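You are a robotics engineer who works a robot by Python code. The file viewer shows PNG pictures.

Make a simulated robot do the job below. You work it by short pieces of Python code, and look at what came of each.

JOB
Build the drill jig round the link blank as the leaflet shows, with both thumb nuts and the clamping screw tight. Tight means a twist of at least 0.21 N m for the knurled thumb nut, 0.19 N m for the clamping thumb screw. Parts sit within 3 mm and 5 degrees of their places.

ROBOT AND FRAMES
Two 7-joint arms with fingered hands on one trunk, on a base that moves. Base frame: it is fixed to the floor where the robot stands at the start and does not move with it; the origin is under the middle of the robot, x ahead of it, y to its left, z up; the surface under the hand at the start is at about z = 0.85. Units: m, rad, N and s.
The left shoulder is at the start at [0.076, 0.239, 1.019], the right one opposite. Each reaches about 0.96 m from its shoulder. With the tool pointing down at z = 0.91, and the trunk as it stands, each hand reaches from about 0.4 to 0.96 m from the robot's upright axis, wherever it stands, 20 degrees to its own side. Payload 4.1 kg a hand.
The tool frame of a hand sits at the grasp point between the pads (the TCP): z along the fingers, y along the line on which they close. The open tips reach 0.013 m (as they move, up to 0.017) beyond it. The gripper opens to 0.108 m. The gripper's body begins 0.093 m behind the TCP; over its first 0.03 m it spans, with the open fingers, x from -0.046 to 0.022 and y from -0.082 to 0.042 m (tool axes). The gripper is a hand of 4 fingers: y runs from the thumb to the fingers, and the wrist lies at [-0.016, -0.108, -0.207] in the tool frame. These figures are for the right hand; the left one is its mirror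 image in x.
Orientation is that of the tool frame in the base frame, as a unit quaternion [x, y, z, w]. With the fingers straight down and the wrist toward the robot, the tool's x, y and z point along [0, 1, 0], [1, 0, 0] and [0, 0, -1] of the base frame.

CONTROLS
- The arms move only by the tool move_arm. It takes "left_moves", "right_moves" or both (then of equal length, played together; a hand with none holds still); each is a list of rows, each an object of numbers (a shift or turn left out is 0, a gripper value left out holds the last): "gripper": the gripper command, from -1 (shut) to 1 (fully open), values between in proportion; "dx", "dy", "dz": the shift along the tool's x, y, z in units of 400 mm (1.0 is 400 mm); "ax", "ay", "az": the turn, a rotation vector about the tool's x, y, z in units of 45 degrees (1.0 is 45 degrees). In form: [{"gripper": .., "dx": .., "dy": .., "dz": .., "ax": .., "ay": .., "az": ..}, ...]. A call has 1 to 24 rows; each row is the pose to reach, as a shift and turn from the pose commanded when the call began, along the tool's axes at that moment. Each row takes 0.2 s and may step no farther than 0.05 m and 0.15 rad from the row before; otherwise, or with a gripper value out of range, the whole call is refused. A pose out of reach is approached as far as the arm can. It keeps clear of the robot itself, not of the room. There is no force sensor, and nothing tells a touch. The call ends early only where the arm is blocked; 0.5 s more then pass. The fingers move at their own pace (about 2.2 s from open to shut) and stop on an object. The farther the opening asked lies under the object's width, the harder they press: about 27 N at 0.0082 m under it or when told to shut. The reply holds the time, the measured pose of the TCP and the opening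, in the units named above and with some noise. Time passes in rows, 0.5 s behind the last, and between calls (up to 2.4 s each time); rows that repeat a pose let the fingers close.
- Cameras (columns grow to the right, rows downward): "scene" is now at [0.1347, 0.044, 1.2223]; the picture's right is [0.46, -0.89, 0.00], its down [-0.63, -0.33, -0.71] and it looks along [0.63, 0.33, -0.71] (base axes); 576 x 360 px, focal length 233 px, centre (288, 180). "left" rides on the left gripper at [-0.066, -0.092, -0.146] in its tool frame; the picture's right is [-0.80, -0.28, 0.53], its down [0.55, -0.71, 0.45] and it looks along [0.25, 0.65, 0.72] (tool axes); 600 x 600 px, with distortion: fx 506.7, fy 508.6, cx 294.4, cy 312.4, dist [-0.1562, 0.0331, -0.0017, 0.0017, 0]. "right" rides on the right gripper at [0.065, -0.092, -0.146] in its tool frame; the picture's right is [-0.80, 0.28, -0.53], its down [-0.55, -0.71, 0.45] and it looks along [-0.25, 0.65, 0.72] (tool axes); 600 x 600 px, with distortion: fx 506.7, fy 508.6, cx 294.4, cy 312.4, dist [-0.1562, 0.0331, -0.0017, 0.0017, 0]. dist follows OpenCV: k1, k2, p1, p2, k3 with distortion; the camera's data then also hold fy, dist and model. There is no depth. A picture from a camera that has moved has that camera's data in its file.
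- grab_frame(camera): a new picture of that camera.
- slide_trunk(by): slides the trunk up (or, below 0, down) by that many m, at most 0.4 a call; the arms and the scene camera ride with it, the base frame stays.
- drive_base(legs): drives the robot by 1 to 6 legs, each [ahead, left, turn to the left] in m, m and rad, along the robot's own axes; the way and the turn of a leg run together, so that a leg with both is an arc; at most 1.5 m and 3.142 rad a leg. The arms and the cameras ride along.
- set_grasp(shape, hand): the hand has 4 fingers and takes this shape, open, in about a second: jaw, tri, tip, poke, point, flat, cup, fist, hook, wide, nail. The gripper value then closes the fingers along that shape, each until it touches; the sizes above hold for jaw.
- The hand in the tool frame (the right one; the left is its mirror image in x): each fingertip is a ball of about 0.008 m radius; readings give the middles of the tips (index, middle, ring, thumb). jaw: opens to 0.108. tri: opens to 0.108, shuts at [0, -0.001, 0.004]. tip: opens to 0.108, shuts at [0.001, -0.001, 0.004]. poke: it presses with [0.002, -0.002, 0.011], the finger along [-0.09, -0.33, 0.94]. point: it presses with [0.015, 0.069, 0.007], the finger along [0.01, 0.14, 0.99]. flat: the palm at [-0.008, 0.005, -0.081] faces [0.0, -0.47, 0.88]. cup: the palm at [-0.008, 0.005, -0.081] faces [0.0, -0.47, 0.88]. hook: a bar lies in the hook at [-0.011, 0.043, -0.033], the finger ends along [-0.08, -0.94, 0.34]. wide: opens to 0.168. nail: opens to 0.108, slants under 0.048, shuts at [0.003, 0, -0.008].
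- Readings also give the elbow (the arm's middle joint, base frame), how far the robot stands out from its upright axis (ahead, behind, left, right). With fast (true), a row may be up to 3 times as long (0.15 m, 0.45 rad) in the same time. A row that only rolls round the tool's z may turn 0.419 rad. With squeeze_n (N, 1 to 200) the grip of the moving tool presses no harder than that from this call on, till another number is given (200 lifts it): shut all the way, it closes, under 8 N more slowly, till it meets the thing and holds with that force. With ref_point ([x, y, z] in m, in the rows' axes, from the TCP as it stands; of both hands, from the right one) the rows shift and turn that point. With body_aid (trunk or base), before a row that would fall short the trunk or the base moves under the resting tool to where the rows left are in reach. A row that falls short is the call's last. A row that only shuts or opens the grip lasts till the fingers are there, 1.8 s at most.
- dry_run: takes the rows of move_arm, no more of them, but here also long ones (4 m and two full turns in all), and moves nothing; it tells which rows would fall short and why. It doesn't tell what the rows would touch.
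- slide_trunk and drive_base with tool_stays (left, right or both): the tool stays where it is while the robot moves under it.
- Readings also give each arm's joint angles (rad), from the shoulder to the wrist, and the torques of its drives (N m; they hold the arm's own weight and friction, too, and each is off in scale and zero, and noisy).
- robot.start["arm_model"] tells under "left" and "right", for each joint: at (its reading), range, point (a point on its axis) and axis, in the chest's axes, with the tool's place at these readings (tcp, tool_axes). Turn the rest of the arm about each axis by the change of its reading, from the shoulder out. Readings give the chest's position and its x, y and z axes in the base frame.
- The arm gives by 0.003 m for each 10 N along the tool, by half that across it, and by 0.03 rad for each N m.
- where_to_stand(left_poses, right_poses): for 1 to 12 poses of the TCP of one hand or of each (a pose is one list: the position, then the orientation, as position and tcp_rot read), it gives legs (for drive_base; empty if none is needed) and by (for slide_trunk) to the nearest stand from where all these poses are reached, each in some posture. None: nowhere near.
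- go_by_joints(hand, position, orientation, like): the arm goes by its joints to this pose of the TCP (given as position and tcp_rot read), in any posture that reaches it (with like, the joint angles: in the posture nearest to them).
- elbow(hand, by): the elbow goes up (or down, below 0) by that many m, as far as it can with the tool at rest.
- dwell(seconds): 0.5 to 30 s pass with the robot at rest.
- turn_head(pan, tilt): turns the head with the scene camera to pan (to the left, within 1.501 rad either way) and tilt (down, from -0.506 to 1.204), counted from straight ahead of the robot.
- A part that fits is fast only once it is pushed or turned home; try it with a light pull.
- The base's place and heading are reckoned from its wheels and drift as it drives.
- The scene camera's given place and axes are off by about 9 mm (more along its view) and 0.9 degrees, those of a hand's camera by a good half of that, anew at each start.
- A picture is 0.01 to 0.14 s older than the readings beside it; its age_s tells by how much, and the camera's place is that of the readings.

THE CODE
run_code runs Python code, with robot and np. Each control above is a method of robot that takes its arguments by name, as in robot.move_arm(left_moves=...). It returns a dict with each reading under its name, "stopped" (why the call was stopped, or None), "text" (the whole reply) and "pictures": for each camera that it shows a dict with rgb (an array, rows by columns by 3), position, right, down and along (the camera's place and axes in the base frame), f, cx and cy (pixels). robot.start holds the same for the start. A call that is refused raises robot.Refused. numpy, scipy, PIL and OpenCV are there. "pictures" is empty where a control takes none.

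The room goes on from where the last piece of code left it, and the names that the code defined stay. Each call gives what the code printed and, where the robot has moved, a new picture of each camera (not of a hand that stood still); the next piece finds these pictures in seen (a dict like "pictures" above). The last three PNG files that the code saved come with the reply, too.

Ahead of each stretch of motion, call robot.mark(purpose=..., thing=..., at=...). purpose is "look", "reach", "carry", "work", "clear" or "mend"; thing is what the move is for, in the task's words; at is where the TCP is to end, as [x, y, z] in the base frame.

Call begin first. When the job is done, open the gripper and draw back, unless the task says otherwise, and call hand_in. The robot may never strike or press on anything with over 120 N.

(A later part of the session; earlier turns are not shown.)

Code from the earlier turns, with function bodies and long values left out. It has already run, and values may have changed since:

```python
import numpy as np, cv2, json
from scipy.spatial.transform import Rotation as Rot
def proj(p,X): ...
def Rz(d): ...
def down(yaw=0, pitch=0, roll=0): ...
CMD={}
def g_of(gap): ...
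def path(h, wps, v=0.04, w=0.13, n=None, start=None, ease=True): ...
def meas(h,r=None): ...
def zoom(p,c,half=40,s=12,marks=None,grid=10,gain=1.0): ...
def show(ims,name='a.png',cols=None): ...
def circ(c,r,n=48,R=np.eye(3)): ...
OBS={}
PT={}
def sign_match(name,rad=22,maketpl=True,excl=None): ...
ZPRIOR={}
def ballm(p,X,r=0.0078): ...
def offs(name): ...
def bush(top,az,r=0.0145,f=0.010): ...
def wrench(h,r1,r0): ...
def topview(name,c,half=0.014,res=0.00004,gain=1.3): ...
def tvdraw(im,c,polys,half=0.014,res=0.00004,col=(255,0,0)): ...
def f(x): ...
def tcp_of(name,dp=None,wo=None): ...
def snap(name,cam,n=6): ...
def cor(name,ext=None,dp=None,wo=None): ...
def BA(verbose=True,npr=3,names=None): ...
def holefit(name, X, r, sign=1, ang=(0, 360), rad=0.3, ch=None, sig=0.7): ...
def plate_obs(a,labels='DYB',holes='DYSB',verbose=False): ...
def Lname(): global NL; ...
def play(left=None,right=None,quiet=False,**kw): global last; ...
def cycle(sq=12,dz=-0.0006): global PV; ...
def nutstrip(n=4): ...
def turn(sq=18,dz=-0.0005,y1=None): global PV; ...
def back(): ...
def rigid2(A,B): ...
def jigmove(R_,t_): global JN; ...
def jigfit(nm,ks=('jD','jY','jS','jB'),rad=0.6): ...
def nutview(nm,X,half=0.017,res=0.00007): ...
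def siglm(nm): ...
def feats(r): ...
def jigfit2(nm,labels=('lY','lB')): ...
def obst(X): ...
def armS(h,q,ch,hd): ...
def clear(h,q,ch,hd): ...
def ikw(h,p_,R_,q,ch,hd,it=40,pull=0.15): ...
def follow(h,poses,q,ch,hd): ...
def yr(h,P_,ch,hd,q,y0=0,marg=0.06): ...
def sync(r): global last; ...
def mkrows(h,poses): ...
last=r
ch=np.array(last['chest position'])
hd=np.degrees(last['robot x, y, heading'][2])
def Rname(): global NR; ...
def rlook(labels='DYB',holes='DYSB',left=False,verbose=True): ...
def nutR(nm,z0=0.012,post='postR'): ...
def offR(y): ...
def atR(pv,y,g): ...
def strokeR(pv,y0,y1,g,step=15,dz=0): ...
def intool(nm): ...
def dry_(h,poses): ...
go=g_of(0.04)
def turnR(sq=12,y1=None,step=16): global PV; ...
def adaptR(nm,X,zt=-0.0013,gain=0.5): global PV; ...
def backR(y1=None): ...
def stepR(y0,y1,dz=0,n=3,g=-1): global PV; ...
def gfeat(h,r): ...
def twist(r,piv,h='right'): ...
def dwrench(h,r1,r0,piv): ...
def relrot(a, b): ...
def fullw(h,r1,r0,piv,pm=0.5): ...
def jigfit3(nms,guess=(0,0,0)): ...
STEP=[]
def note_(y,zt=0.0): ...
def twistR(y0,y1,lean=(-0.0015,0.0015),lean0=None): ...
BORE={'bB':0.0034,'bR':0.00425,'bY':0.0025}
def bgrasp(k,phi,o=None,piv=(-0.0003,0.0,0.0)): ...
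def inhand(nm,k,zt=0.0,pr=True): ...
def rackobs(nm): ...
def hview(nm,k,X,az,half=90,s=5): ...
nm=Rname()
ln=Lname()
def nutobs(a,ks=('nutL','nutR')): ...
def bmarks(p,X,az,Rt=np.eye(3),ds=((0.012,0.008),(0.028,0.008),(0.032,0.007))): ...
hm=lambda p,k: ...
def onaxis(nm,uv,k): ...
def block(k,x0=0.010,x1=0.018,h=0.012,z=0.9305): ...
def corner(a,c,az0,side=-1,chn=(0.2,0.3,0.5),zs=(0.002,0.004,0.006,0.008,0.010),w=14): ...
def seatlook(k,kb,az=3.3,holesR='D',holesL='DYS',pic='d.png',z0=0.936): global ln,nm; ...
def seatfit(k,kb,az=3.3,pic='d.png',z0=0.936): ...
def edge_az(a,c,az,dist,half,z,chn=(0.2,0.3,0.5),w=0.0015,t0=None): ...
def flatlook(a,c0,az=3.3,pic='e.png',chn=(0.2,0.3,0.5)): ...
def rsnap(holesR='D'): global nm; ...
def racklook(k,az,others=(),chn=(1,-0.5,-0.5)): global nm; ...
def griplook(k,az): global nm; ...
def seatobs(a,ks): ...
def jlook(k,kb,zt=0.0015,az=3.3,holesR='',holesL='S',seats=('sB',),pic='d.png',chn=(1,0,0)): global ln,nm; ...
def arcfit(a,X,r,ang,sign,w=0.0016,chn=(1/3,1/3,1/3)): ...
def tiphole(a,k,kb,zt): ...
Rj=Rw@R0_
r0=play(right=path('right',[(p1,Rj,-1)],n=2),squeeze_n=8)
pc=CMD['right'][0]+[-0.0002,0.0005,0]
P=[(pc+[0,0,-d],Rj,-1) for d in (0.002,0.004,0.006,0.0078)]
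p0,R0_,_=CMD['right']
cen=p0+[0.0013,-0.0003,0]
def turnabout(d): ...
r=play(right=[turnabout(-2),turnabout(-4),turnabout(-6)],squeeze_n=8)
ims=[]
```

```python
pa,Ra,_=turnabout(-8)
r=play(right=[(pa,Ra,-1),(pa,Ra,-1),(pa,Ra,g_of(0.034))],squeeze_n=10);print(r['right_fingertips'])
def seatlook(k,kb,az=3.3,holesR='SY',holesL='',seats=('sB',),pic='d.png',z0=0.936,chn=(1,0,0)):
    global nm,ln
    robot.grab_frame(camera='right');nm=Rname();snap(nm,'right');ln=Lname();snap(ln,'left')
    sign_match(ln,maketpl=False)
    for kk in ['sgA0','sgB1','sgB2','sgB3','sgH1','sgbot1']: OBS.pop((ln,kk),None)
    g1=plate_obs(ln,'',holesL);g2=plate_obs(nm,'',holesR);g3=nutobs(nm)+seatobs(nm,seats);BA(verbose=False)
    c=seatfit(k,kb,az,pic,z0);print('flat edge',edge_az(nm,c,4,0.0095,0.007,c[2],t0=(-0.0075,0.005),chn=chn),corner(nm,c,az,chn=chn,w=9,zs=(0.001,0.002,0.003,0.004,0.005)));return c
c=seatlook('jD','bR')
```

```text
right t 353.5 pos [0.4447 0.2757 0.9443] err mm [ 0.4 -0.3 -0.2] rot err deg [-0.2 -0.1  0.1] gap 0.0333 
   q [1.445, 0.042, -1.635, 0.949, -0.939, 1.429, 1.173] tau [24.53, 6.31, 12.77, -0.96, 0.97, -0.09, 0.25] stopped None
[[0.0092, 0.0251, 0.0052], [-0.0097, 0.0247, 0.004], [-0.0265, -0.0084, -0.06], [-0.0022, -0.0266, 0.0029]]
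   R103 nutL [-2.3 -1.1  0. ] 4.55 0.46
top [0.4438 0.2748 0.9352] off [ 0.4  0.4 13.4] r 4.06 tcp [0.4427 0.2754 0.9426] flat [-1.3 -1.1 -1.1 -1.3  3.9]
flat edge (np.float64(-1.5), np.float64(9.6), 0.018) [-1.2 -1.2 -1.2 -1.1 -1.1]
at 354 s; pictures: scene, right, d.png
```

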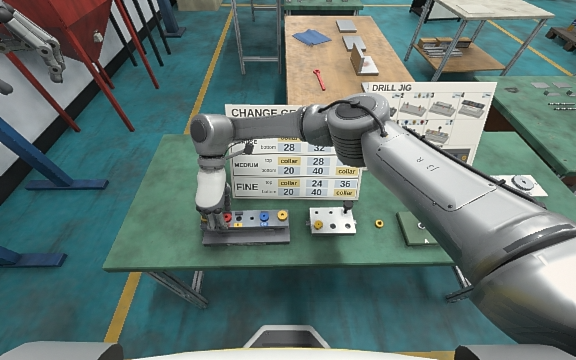

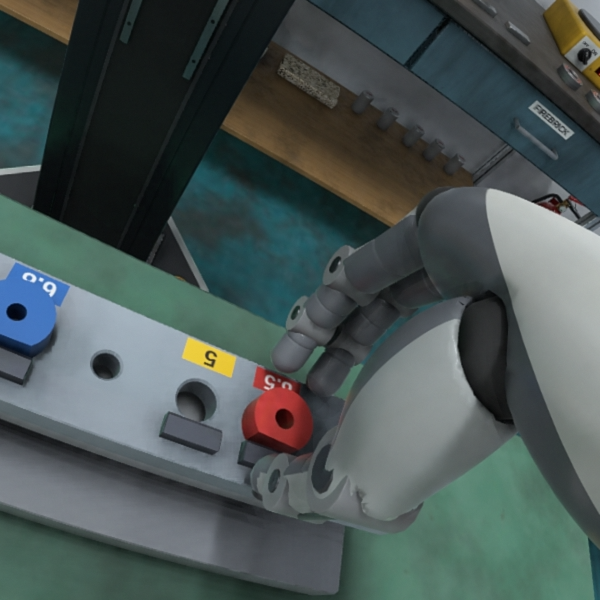

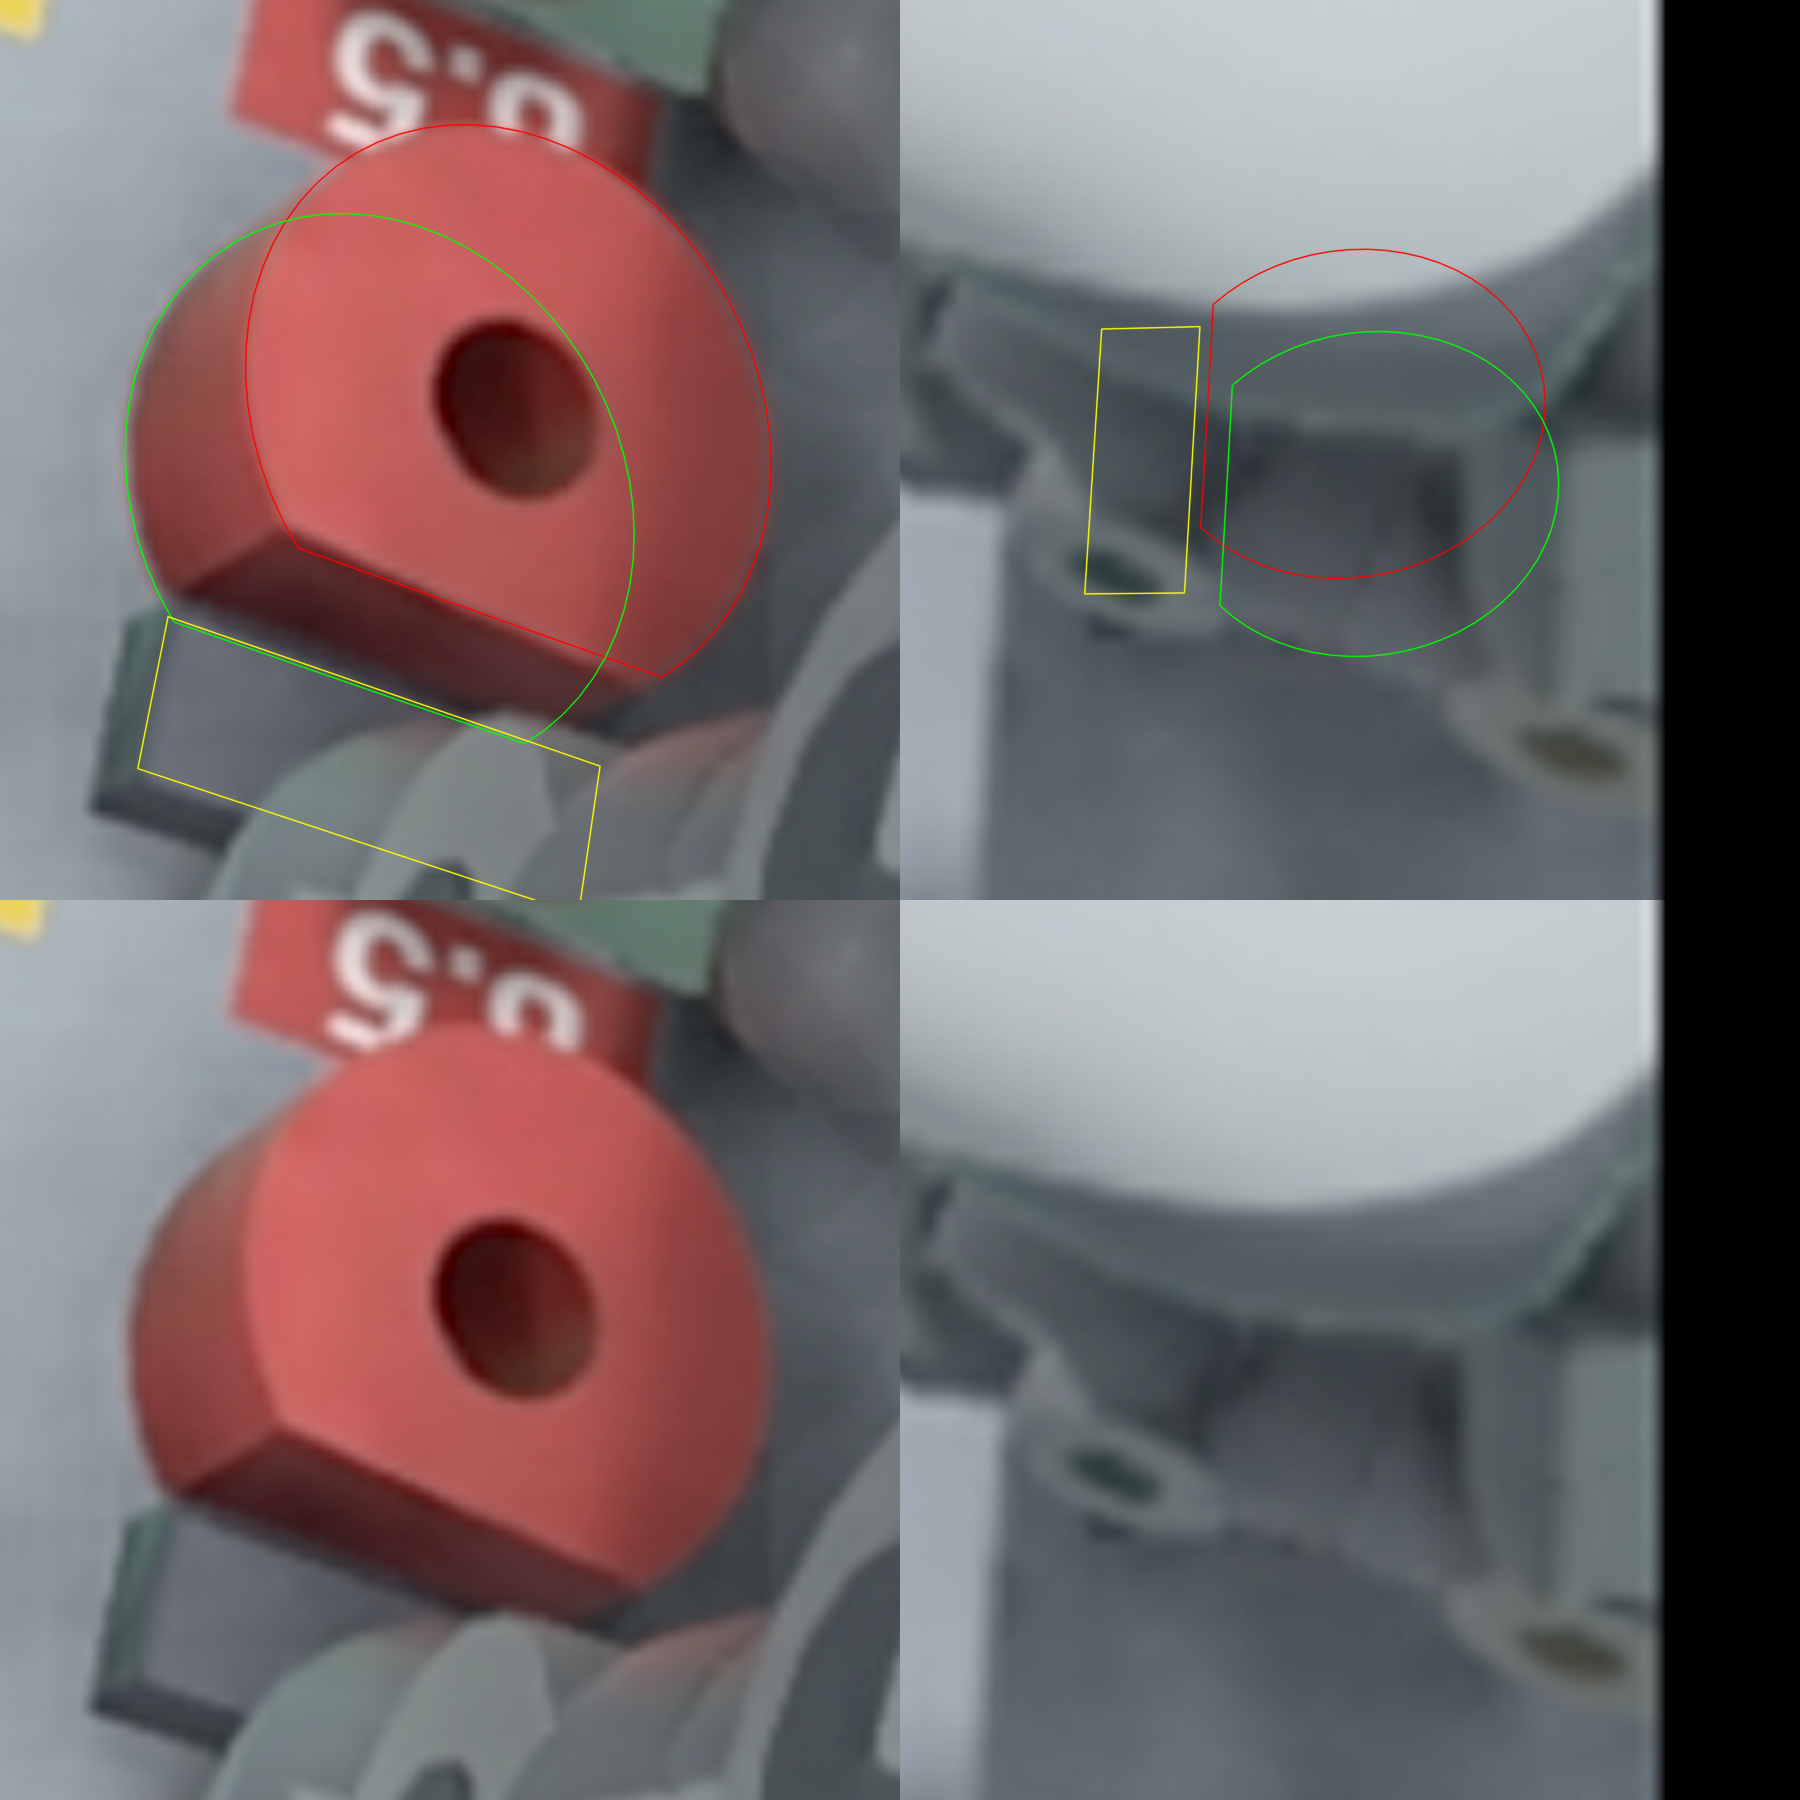

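```python
PT['sR']=np.array([0.4435,0.2745,0.9348]);ZPRIOR['sR']=(0.9347,0.0004);seatobs(nm,['sR']);BA(verbose=False);print(PT['sR'])
robot.mark(purpose='work',thing='red bush: square its flat to the stop block',at=[0.4435,0.2745,0.9385])
oJ=np.array([0.0023,0.0008,0.002]);gs=g_of(0.033)
def sidep(phi,z,c=None,g=gs):
    c=PT['sR'] if c is None else c;R_=down(phi);return (np.r_[c[:2],z]+oJ-R_@np.array([-0.0003,0.0007,0]),R_,g)
P=path('right',[sidep(-170,0.9445),sidep(-130,0.944),sidep(-112,0.9415),sidep(-108,0.939)],v=0.01,w=0.14)
dry_('right',P);print(len(P))
r0=play(right=P);print(r0['right_fingertips'])
def sidelook(k='sR',kb='bR',az=3.3,chn=(1,0,0),seats=('sB','sR'),holes='S'):
    global nm
    robot.grab_frame(camera='right');nm=Rname();snap(nm,'right');n=sign_match(nm,maketpl=False);OBS.pop((nm,'sgbot1'),None)
    g=plate_obs(nm,'',holes)+seatobs(nm,seats)+nutobs(nm,('nutR',));BA(verbose=False);t,Rt=tcp_of(nm)
    X,r_,e,uv=holefit(nm,PT[k],BORE[kb]*0.95,rad=0.3)
    print(nm,n,g,'tcp',np.round(t,4),'offs',np.round(offs(nm)*1e3,1),'in tool',np.round(Rt.T@(X-t)*1e3,1),'edge',edge_az(nm,X,az,0.0095,0.007,X[2],chn=chn))
    show([tvdraw(topview(nm,X,0.022,0.00005,1.5),X,[bush(X,az,0.013,0.0095),circ(X,BORE[kb])],0.022,0.00005),hview(nm,kb,X,az,110,4)],'d.png');return X
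X=sidelook(az=0)
```

```text
R103 sR [0.1 0.4 0. ] 4.09 0.02
[0.4435 0.275  0.9347]
12
right t 356.5 pos [0.4455 0.2763 0.9407] err mm [-0.8 -0.1 -0.3] rot err deg [ 0.1 -0.   0.1] gap 0.0317 
   q [1.642, -0.213, -1.801, 0.813, -1.234, 1.773, 0.037] tau [21.43, 9.29, 10.15, -2.79, 0.53, 0.29, 0.26] stopped None
[[0.0091, 0.0237, 0.0055], [-0.0092, 0.0238, 0.004], [-0.0265, -0.0084, -0.06], [-0.0027, -0.0255, 0.003]]
   R104 sB [0.9 0.3 0. ] 3.13 0.02
   R104 sR [0.8 0.2 0. ] 4.09 0.03
   R104 nutR [ 0.9 -0.1  0. ] 4.15 0.03
R104 0 ['jS', 'sB', 'sR', 'nutR'] tcp [0.4448 0.2761 0.9387] offs [1.6 0.2 2.3] in tool [-0.8  1.4  4.1] edge (np.float64(-8.22), np.float64(10.08), 0.246)
at 357 s; pictures: scene, right, d.png
```

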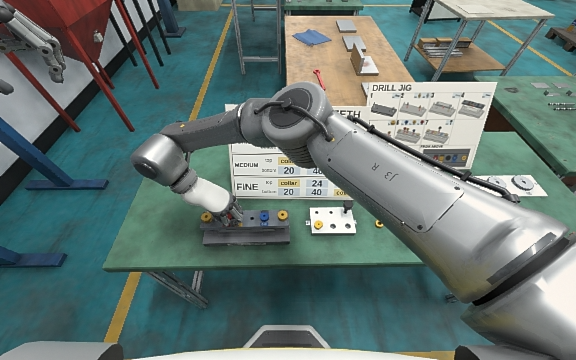

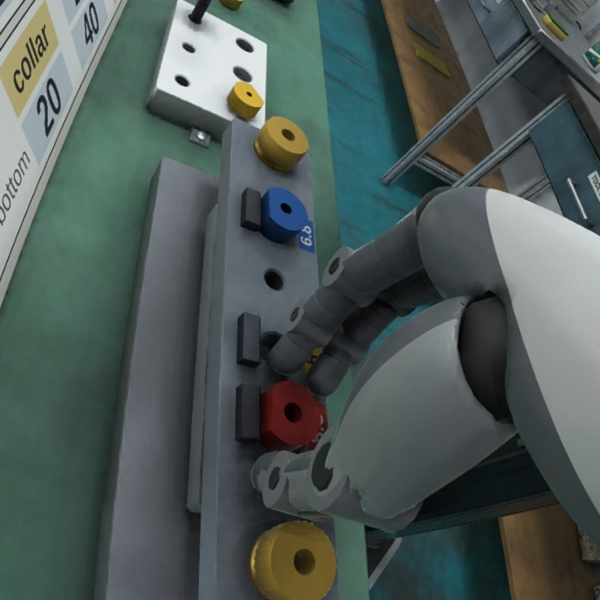

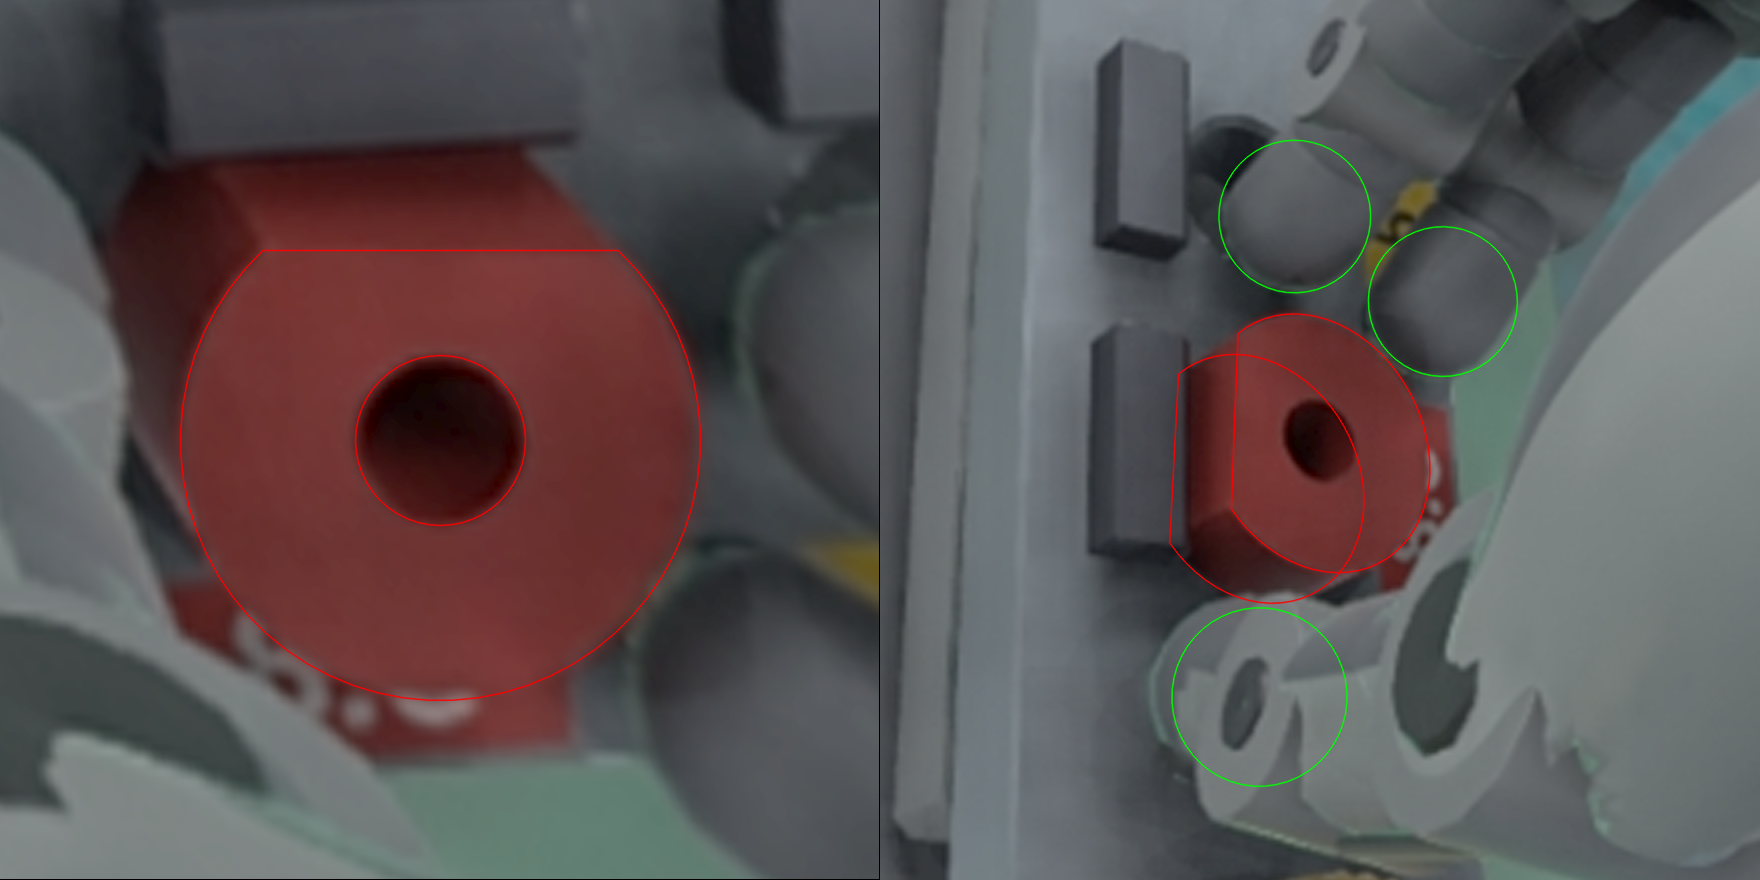

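```python
def corners(a,X,az,chn=(1,0,0)): return corner(a,X,az,side=1,chn=chn,w=9,zs=(0.001,0.002,0.003,0.004,0.005)),corner(a,X,az,side=-1,chn=(1,-0.5,-0.5),w=9,zs=(0.001,0.002,0.003,0.004,0.005))
print(corners(nm,X,0))
p0,R0_,_=CMD['right'];p0=p0+R0_@np.array([-0.0004,0.0005,0.0006])
r=play(right=[(p0,R0_,g_of(0.030)),(p0,R0_,-1),(p0,R0_,-1)],squeeze_n=4);print(r['right_fingertips'],wrench('right',r,r0))
X=sidelook(az=0);print(corners(nm,X,0))
```

```text
(array([-0.4, -0.6, -0.8, -0.8, -0.9]), array([ 7.7,  5. , -9. , -9. , -9. ]))
right t 358.1 pos [0.4453 0.2753 0.9391] err mm [-0.5 -0.7 -1.3] rot err deg [ 0.1 -0.   0.1] gap 0.02 
   q [1.639, -0.213, -1.801, 0.815, -1.234, 1.772, 0.04] tau [22.19, 9.59, 10.14, -3.02, 0.43, 0.34, 0.26] stopped None
[[0.0102, 0.0175, 0.0042], [-0.0089, 0.0178, 0.0039], [-0.027, -0.0072, -0.0655], [-0.0012, -0.0179, 0.0034]] (array([-0.626 , -0.287 , -1.1311]), array([ 0.0287,  0.0207, -0.0508]))
   R105 sB [-0.6  0.8  0. ] 3.13 0.02
   R105 sR [-0.4  0.5  0. ] 4.11 0.03
   R105 nutR [-0.5  0.8  0. ] 4.15 0.04
R105 0 ['jS', 'sB', 'sR', 'nutR'] tcp [0.444  0.2759 0.9378] offs [1.8 0.1 2.6] in tool [-0.1  1.   3.1] edge (np.float64(0.0), np.float64(11.0), 0.0)
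(array([1.2, 1.2, 9. , 9. , 9. ]), array([ 6.7,  4. , -9. , -7.7, -9. ]))
at 358 s; pictures: scene, right, d.png
```

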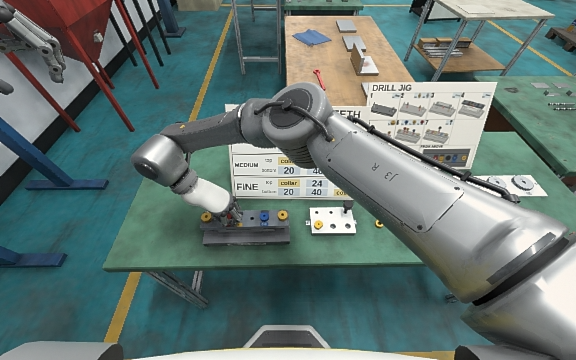

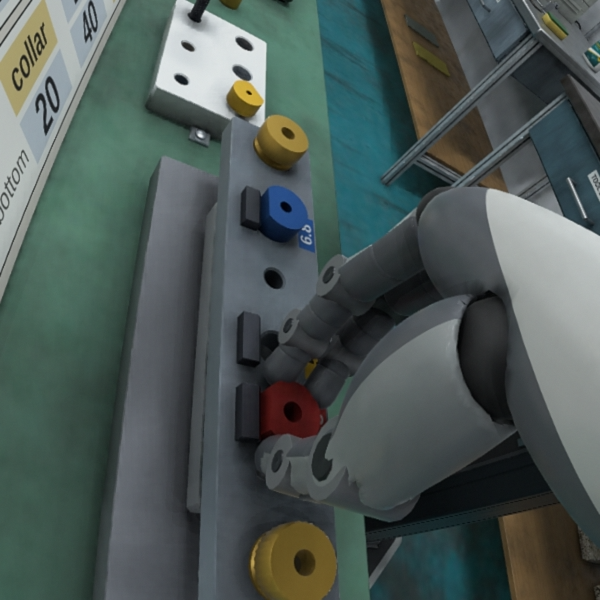

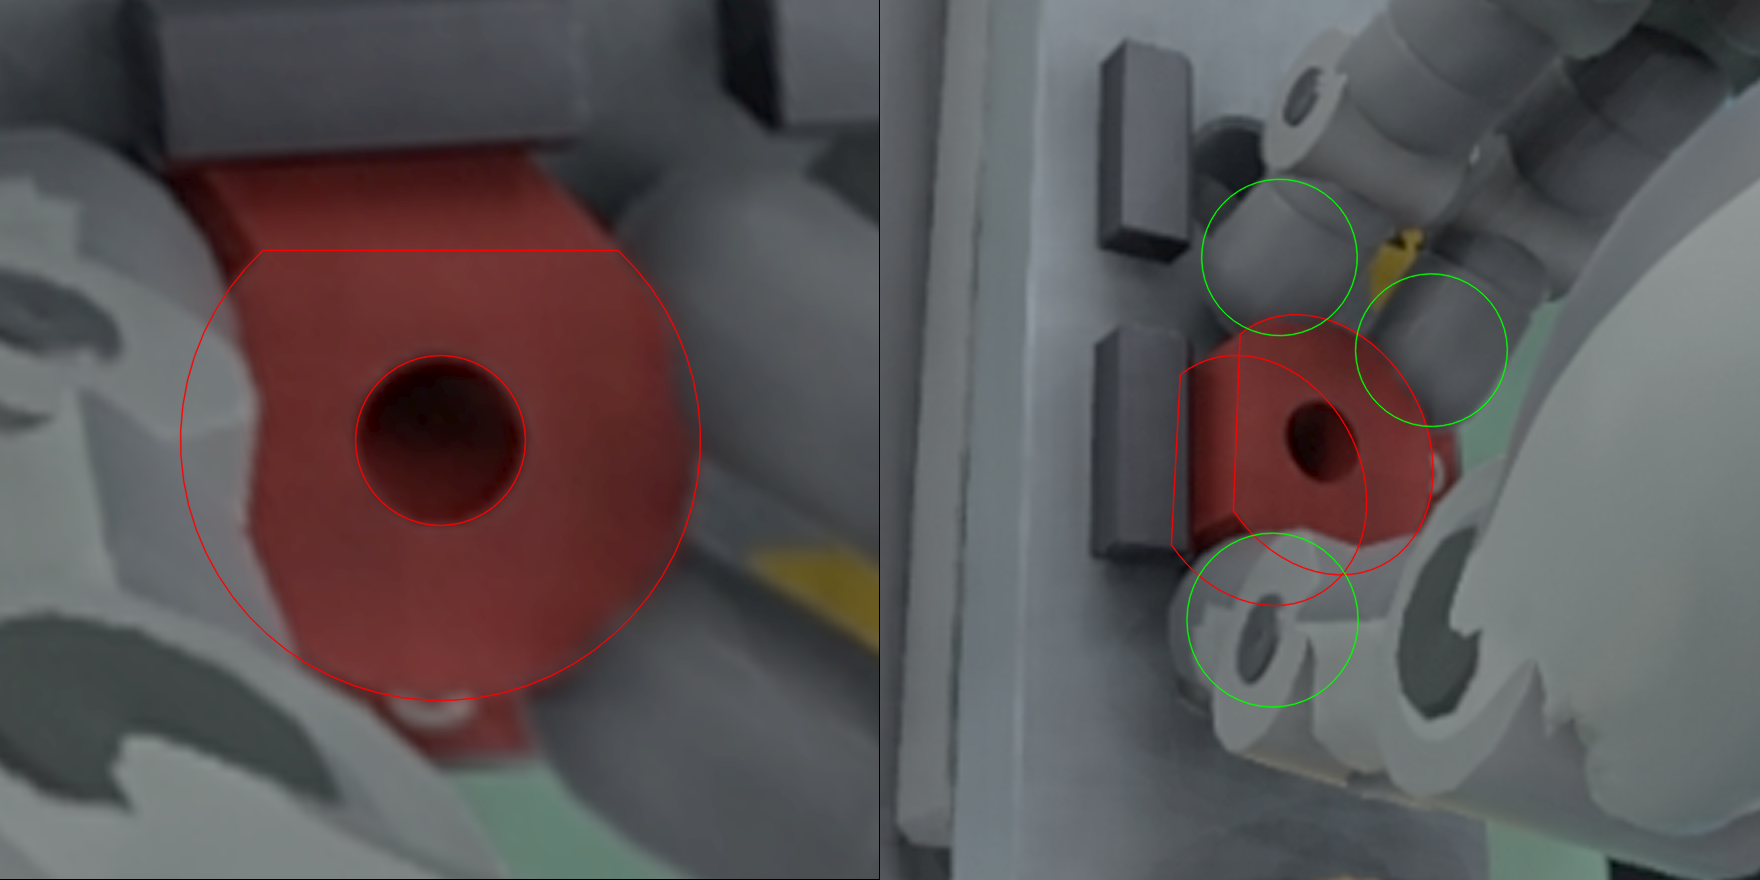

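```python
cen=p0+R0_@np.array([-0.0001,0.001,0])
pa,Ra,_=turnabout(3.9)
r=play(right=[turnabout(2),(pa,Ra,-1),(pa,Ra,-1),(pa,Ra,gs)],squeeze_n=4);print(r['right_fingertips'])
X=sidelook(az=3.3);print(corners(nm,X,3.3))
```

```text
right t 360.0 pos [0.4453 0.274  0.9402] err mm [-0.4 -2.  -0.2] rot err deg [-0.1  0.2 -0.2] gap 0.0323 
   q [1.649, -0.215, -1.808, 0.833, -1.253, 1.768, -0.005] tau [21.87, 8.9, 10.21, -2.83, 0.49, 0.32, 0.24] stopped None
[[0.01, 0.0239, 0.0035], [-0.0087, 0.0239, 0.0035], [-0.0276, -0.0081, -0.06], [-0.0022, -0.025, 0.0031]]
   R106 sB [-1.9  0.4  0. ] 3.14 0.03
   R106 sR [-1.9  0.2  0. ] 4.11 0.03
   R106 nutR [-1.7  0.3  0. ] 4.15 0.03
R106 0 ['jS', 'sB', 'sR', 'nutR'] tcp [0.4442 0.2753 0.9376] offs [1.5 0.7 2.8] in tool [-0.6  0.6  2.9] edge (np.float64(3.54), np.float64(9.59), 0.042)
(array([4.1, 4.1, 4.2, 4.3, 4.2]), array([12.3, 10.9, -5.7, -5.7,  8.4]))
at 360 s; pictures: scene, right, d.png
```

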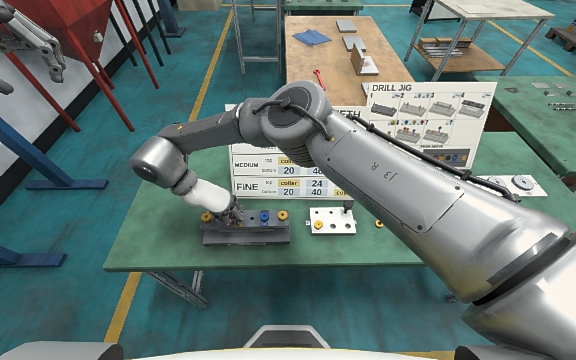

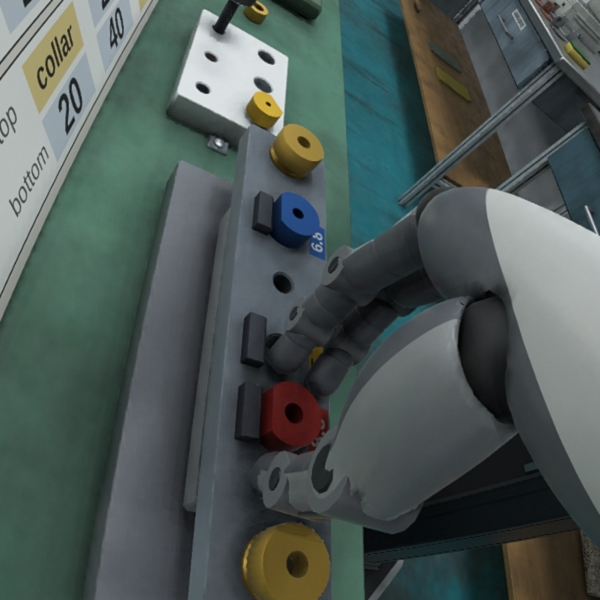

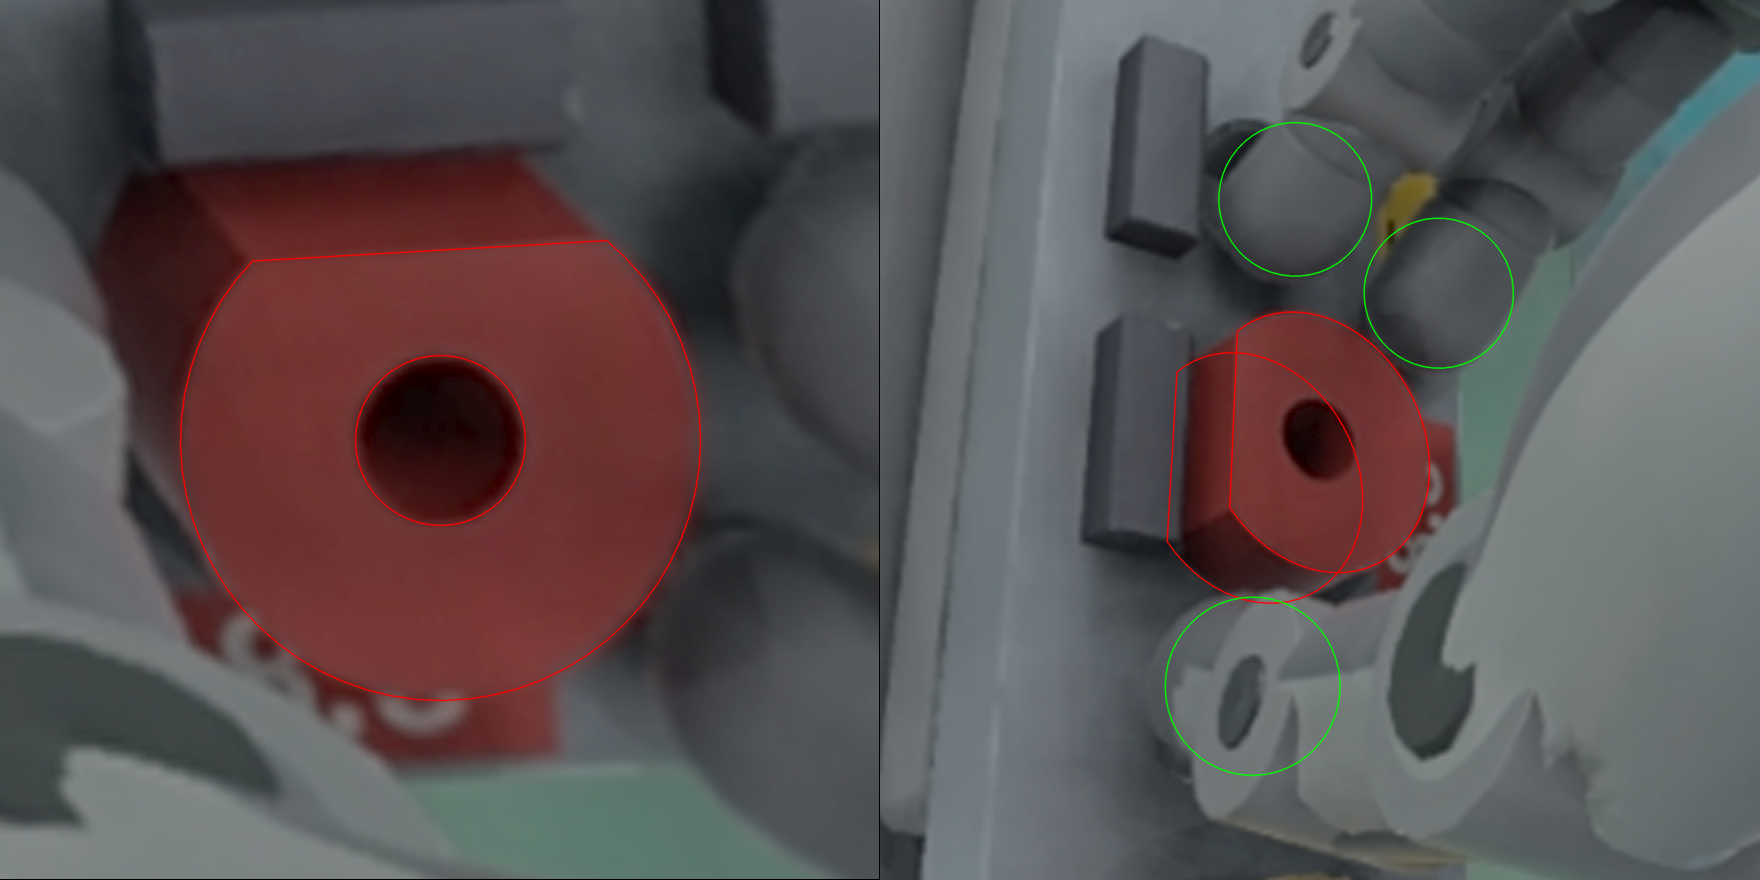

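```python
print(yr('right',PT['nutL'],ch,hd,np.array(last['right_joint angles']),y0=-104),PT['nutL'])
robot.mark(purpose='reach',thing='left knurled thumb nut: prove it is tight',at=[0.4405,0.3295,0.9385])
oJ=np.array([0.0018,0.0006,0.0023]);y=-50
p0,R0_,_=CMD['right'];PV=np.r_[PT['nutL'][:2],0.9388]+oJ
pn,Rn,_=atR(PV,y,go)
P=path('right',[(p0+[0,0,0.02],R0_,None),((p0+pn)/2+[0,0,0.027],down(-77),go),(pn+[0,0,0.018],down(-54),go),(pn,Rn,go)],v=0.012,w=0.14)
dry_('right',P);print(len(P))
r0=play(right=P);print(r0['right_fingertips'])
def nutlook():
    global nm
    robot.grab_frame(camera='right');nm=Rname();snap(nm,'right');n=sign_match(nm,maketpl=False);OBS.pop((nm,'sgbot1'),None)
    g=seatobs(nm,('sB','sR'))+nutobs(nm,('nutL',));BA(verbose=False);t,Rt=tcp_of(nm)
    X,r_,e,uv=holefit(nm,PT['nutL'],0.0043,rad=0.5)
    print(nm,n,g,'tcp',np.round(t,4),'offs',np.round(offs(nm)*1e3,1),'nut',np.round(X,4),'in tool',np.round(Rt.T@(X-t)*1e3,1),round(r_*1e3,2),round(e,2))
    p=cor(nm);ft=np.array(last['right_fingertips'])[[0,1,3]]
    show([zoom(p,uv,100,4,marks=[proj(p,circ(X,0.0135)),proj(p,circ(X,0.0043))]+[(ballm(p,t+Rt@np.array(x)),(0,255,0)) for x in ft],grid=0,gain=1.4)],'d.png');return X
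X=nutlook()
```

```text
None [0.4403 0.3296 0.9384]
11
right t 362.7 pos [0.4394 0.3317 0.9405] err mm [-0.6 -0.7 -0.4] rot err deg [-0.1  0.1 -0. ] gap 0.0392 
   q [1.707, -0.279, -1.676, 1.023, -1.768, 1.703, -0.611] tau [19.23, 10.05, 11.18, -2.49, 0.04, 0.11, 0.3] stopped None
[[0.0107, 0.0275, 0.0056], [-0.0092, 0.0276, 0.0046], [-0.0276, -0.0081, -0.06], [-0.0012, -0.0275, 0.0038]]
   R107 sB [ 2.2 -3.9  0. ] 4.14 0.15
   R107 sR [-0.5  1.   0. ] 4.96 0.14
   R107 nutL [0.3 0.7 0. ] 4.22 0.02
R107 9 ['nutL'] tcp [0.4375 0.3323 0.938 ] offs [2.5 0.  2.9] nut [0.4405 0.3295 0.9385] in tool [ 0.4  4.2 -0.5] 4.25 0.01
at 363 s; pictures: scene, right, d.png
```

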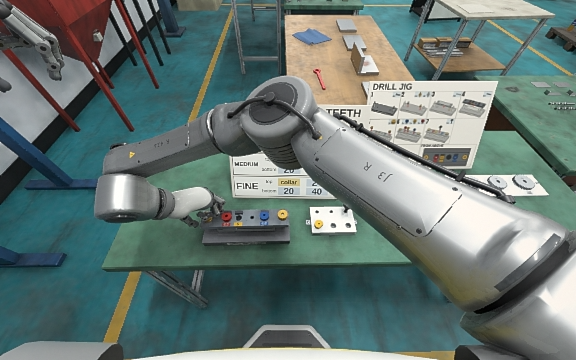

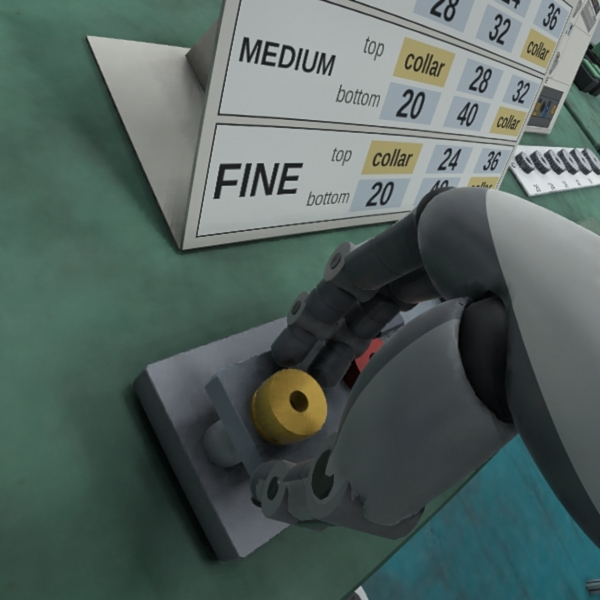

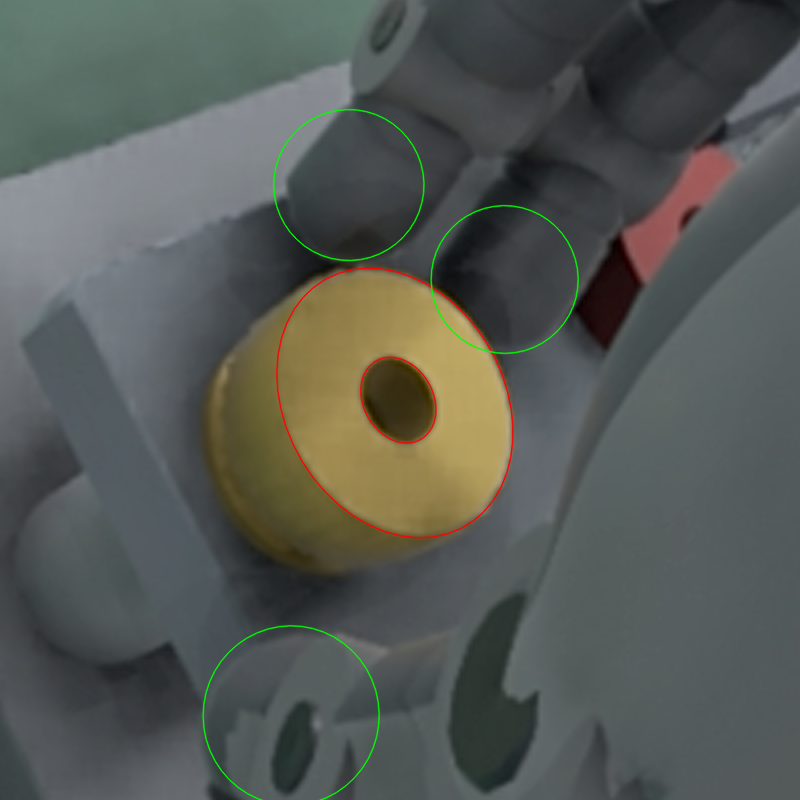

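```python
robot.mark(purpose='work',thing='left knurled thumb nut: prove it is tight',at=[0.4405,0.3295,0.9385])
PV=PV+Rn@np.array([0,0.0013,0])+[0,0,0.0004]
dry_('right',[atR(PV,yy,-1) for yy in range(-50,-151,-10)])
pn,Rn,_=atR(PV,y,go)
r0=play(right=[(pn,Rn,g_of(0.034))],quiet=True)
r=play(right=[(pn,Rn,-1)]*5,squeeze_n=27);print(r['right_fingertips'],wrench('right',r,r0))
STEP=[];tp=note_(y)
```

```text
Traceback (most recent call last):
  File "code236", line 3, in <module>
    dry_('right',[atR(PV,yy,-1) for yy in range(-50,-151,-10)])
    ~~~~^^^^^^^^^^^^^^^^^^^^^^^^^^^^^^^^^^^^^^^^^^^^^^^^^^^^^^^
  File "code166", line 12, in dry_
    if 'every row is in reach' not in t: raise RuntimeError(t)
                                         ^^^^^^^^^^^^^^^^^^^^^
RuntimeError: right hand would fall short: row 4, 5, 6, 7, 8, 9, 10, 11 (row 4: the arm would meet the robot's body; short by 0.001 m and 0.227 rad; another posture of the arm reaches the last pose; with body_aid the robot looks for a place from which the rows are in reach)
at 363 s; pictures: scene
```

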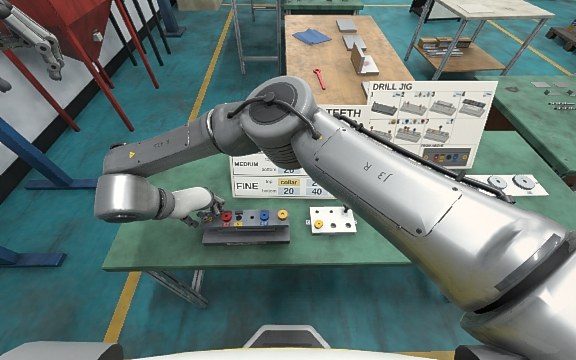

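```python
print(robot.dry_run(right_moves=mkrows('right',[atR(PV,yy,-1) for yy in range(-50,-81,-3)]))['text'].split('\n')[0])
print(robot.dry_run(right_moves=mkrows('right',[atR(PV,yy,-1) for yy in range(-50,61,10)]))['text'].split('\n')[0])
print(last['right_elbow'],last['left_position'],last['left_elbow'])
```

```text
right hand would fall short: row 9, 10, 11 (row 9: the arm would meet the robot's body; short by 0.0 m and 0.087 rad; the last pose is in reach with the trunk moved by -0.05 m; with body_aid the robot looks for a place from which the rows are in reach)
every row is in reach
[0.3932, 0.1046, 1.291] [0.4799, 0.523, 1.3099] [0.0878, 0.686, 1.4467]
at 363 s; pictures: scene
```

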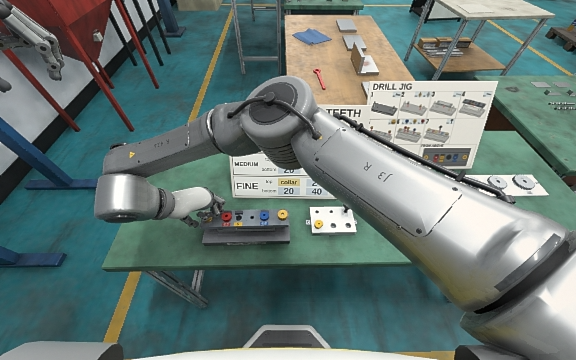

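```python
y=5
P=strokeR(PV,-50,y,go,step=16);P[-1]=(P[-1][0],P[-1][1],g_of(0.036));dry_('right',P)
r0=play(right=P);print(r0['right_fingertips']);X=nutlook()
```

```text
right t 364.2 pos [0.4407 0.3267 0.9399] err mm [ 0.8 -2.1 -1.4] rot err deg [-0.3 -0.   0.2] gap 0.0354 
   q [1.534, -0.031, -1.541, 1.531, -2.325, 1.51, -1.244] tau [21.01, 6.41, 14.7, -0.44, -0.09, -0.22, 0.28] stopped None
[[0.0094, 0.0251, 0.0043], [-0.0096, 0.0262, 0.0041], [-0.0276, -0.0081, -0.06], [-0.0015, -0.0249, 0.0028]]
   R108 sB [-0.2 -0.1  0. ] 3.12 0.05
   R108 sR [-1.7 -3.6  0. ] 4.52 0.34
   R108 nutL [-0.5 -0.3  0. ] 4.27 0.02
R108 0 ['sB', 'nutL'] tcp [0.4374 0.3281 0.9384] offs [2.6 0.7 2.9] nut [0.4403 0.3293 0.9385] in tool [ 1.   3.  -0.1] 4.27 0.01
at 364 s; pictures: scene, right, d.png
```

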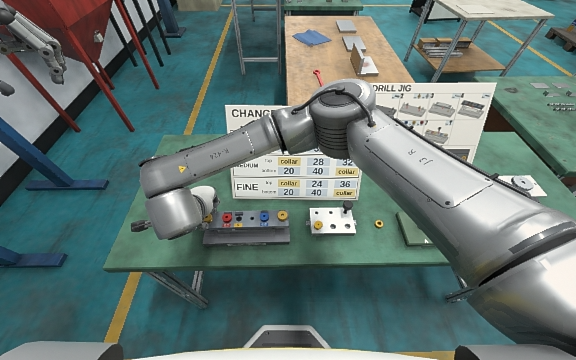

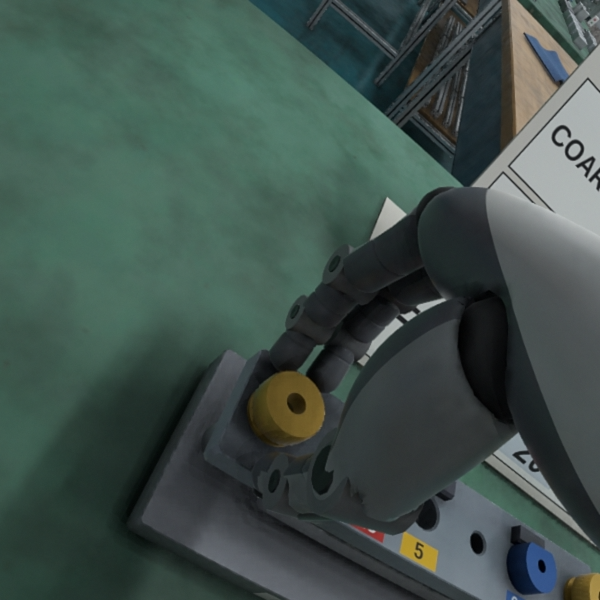

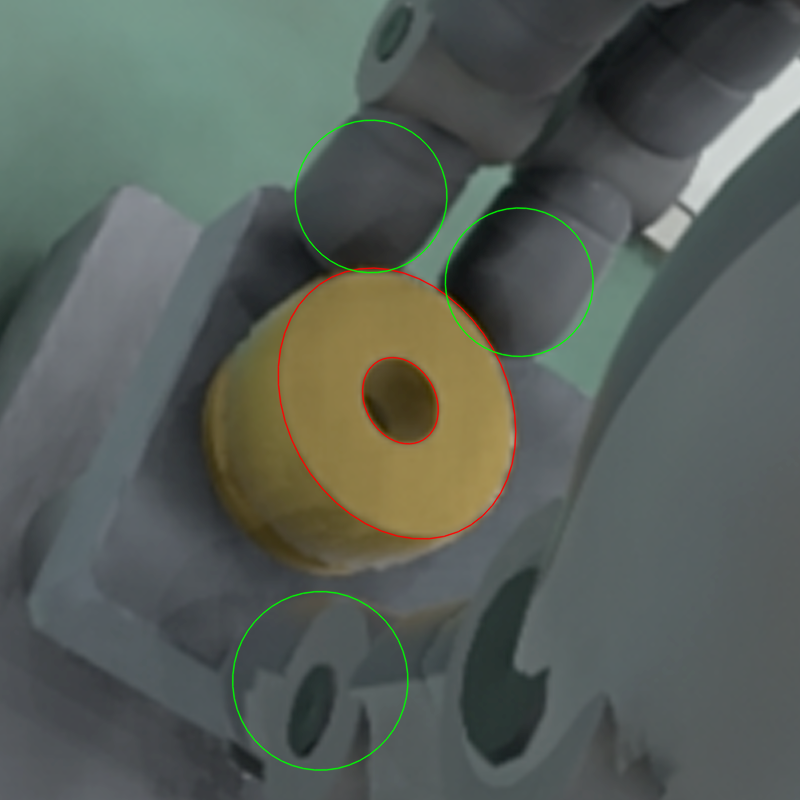

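```python
PV=PV+[0,0.0006,0];pn,Rn,_=atR(PV,y,go)
r=play(right=[(pn,Rn,g_of(0.034))]+[(pn,Rn,-1)]*5,squeeze_n=27);print(r['right_fingertips'],wrench('right',r,r0))
def note_(y,zt=0.0,seats=('sB',),rb=0.0043):
    r=last;robot.grab_frame(camera='right');nm=Rname();snap(nm,'right',4);STEP.append(nm);tp=np.array(r['right_fingertips'])[[0,1,3]]*1e3
    n=sign_match(nm,maketpl=False);OBS.pop((nm,'sgbot1'),None);BA(verbose=False)
    t,Rt=tcp_of(nm)
    print(y,nm,n,'cam rot',np.round(np.degrees(Rot.from_matrix(Rt@CMD['right'][1].T).as_rotvec()),2),'offs',np.round(offs(nm)*1e3,1),'rot',np.round(np.degrees(Rot.from_matrix(meas('right',r)[1]@CMD['right'][1].T).as_rotvec()),1),'tau',r['right_joint torques'][4:])
    X,r_,e,uv=holefit(nm,t+Rt@np.array([0,0.003,zt]),rb,rad=0.8);X,r_,e,uv=holefit(nm,X,rb);c_=Rt.T@(X-t)
    rel=tp[:,:2]-c_[:2]*1e3;print('   nut',np.round(c_*1e3,1),np.round(X,4),round(e,2),'angles',np.round(np.degrees(np.arctan2(rel[:,0],rel[:,1]))),'r',np.round(np.hypot(*rel.T),1));twist(r,c_+[0,0,0.004]);return tp
STEP=[];tp=note_(y)
```

```text
right t 366.7 pos [0.4398 0.3275 0.9405] err mm [-0.1 -1.9 -0.8] rot err deg [-0.2 -0.   0.1] gap 0.0203 
   q [1.506, -0.028, -1.518, 1.534, -2.351, 1.532, -1.264] tau [20.68, 3.24, 15.92, 0.32, -0.02, -0.81, 0.4] stopped None
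[[0.0112, 0.0191, 0.0047], [-0.0091, 0.0183, 0.0043], [-0.0268, -0.0049, -0.0702], [-0.0001, -0.0154, 0.0024]] (array([ 3.0828, -4.4318,  0.2999]), array([0.3824, 0.4663, 0.2919]))
5 R109 0 cam rot [-0.23  0.04 -0.  ] offs [2.4 0.7 2.8] rot [-0.2 -0.   0.1] tau [-0.02, -0.81, 0.4]
   nut [ 1.3  2.6 -0. ] [0.44   0.3301 0.9385] 0.01 angles [  31.  -33. -176.] r [19.3 18.8 18. ]
   F [-2.2  1.9  1.8] Mz -0.12 +- 0.13
at 367 s; pictures: scene, right
```

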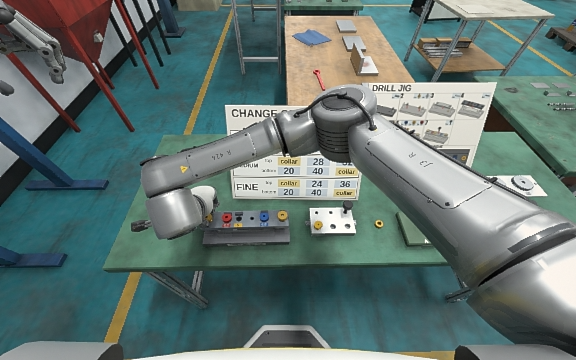

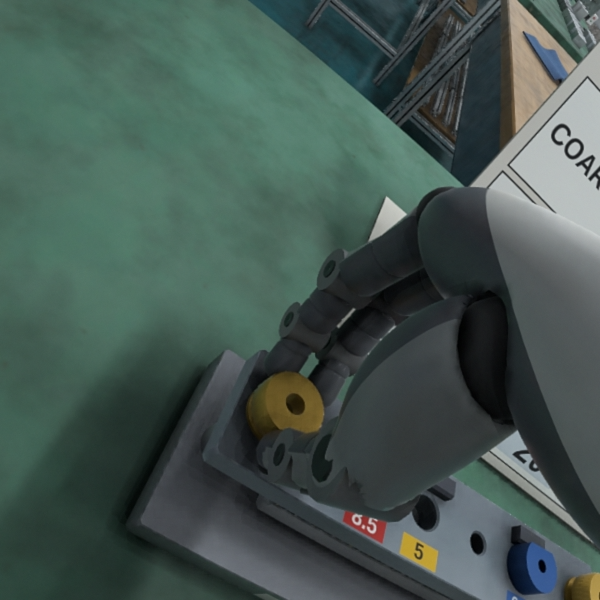

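```python
LN=(-0.0007,0.001)
twistR(y,y-20,lean=LN,lean0=(0,0));y-=20;tp=note_(y)
```

```text
-15 R110 1 cam rot [0.18 0.06 0.73] offs [ 2.6 -0.4  3.2] rot [0.2 0.1 0.7] tau [0.02, 0.0, 0.56]
   nut [0.2 2.  0. ] [0.4401 0.3295 0.9381] 0.04 angles [ 31. -30. 178.] r [18.5 18.8 18.9]
   F [-1.3  0.4  2.5] Mz -0.40 +- 0.13
at 368 s; pictures: scene, right
```

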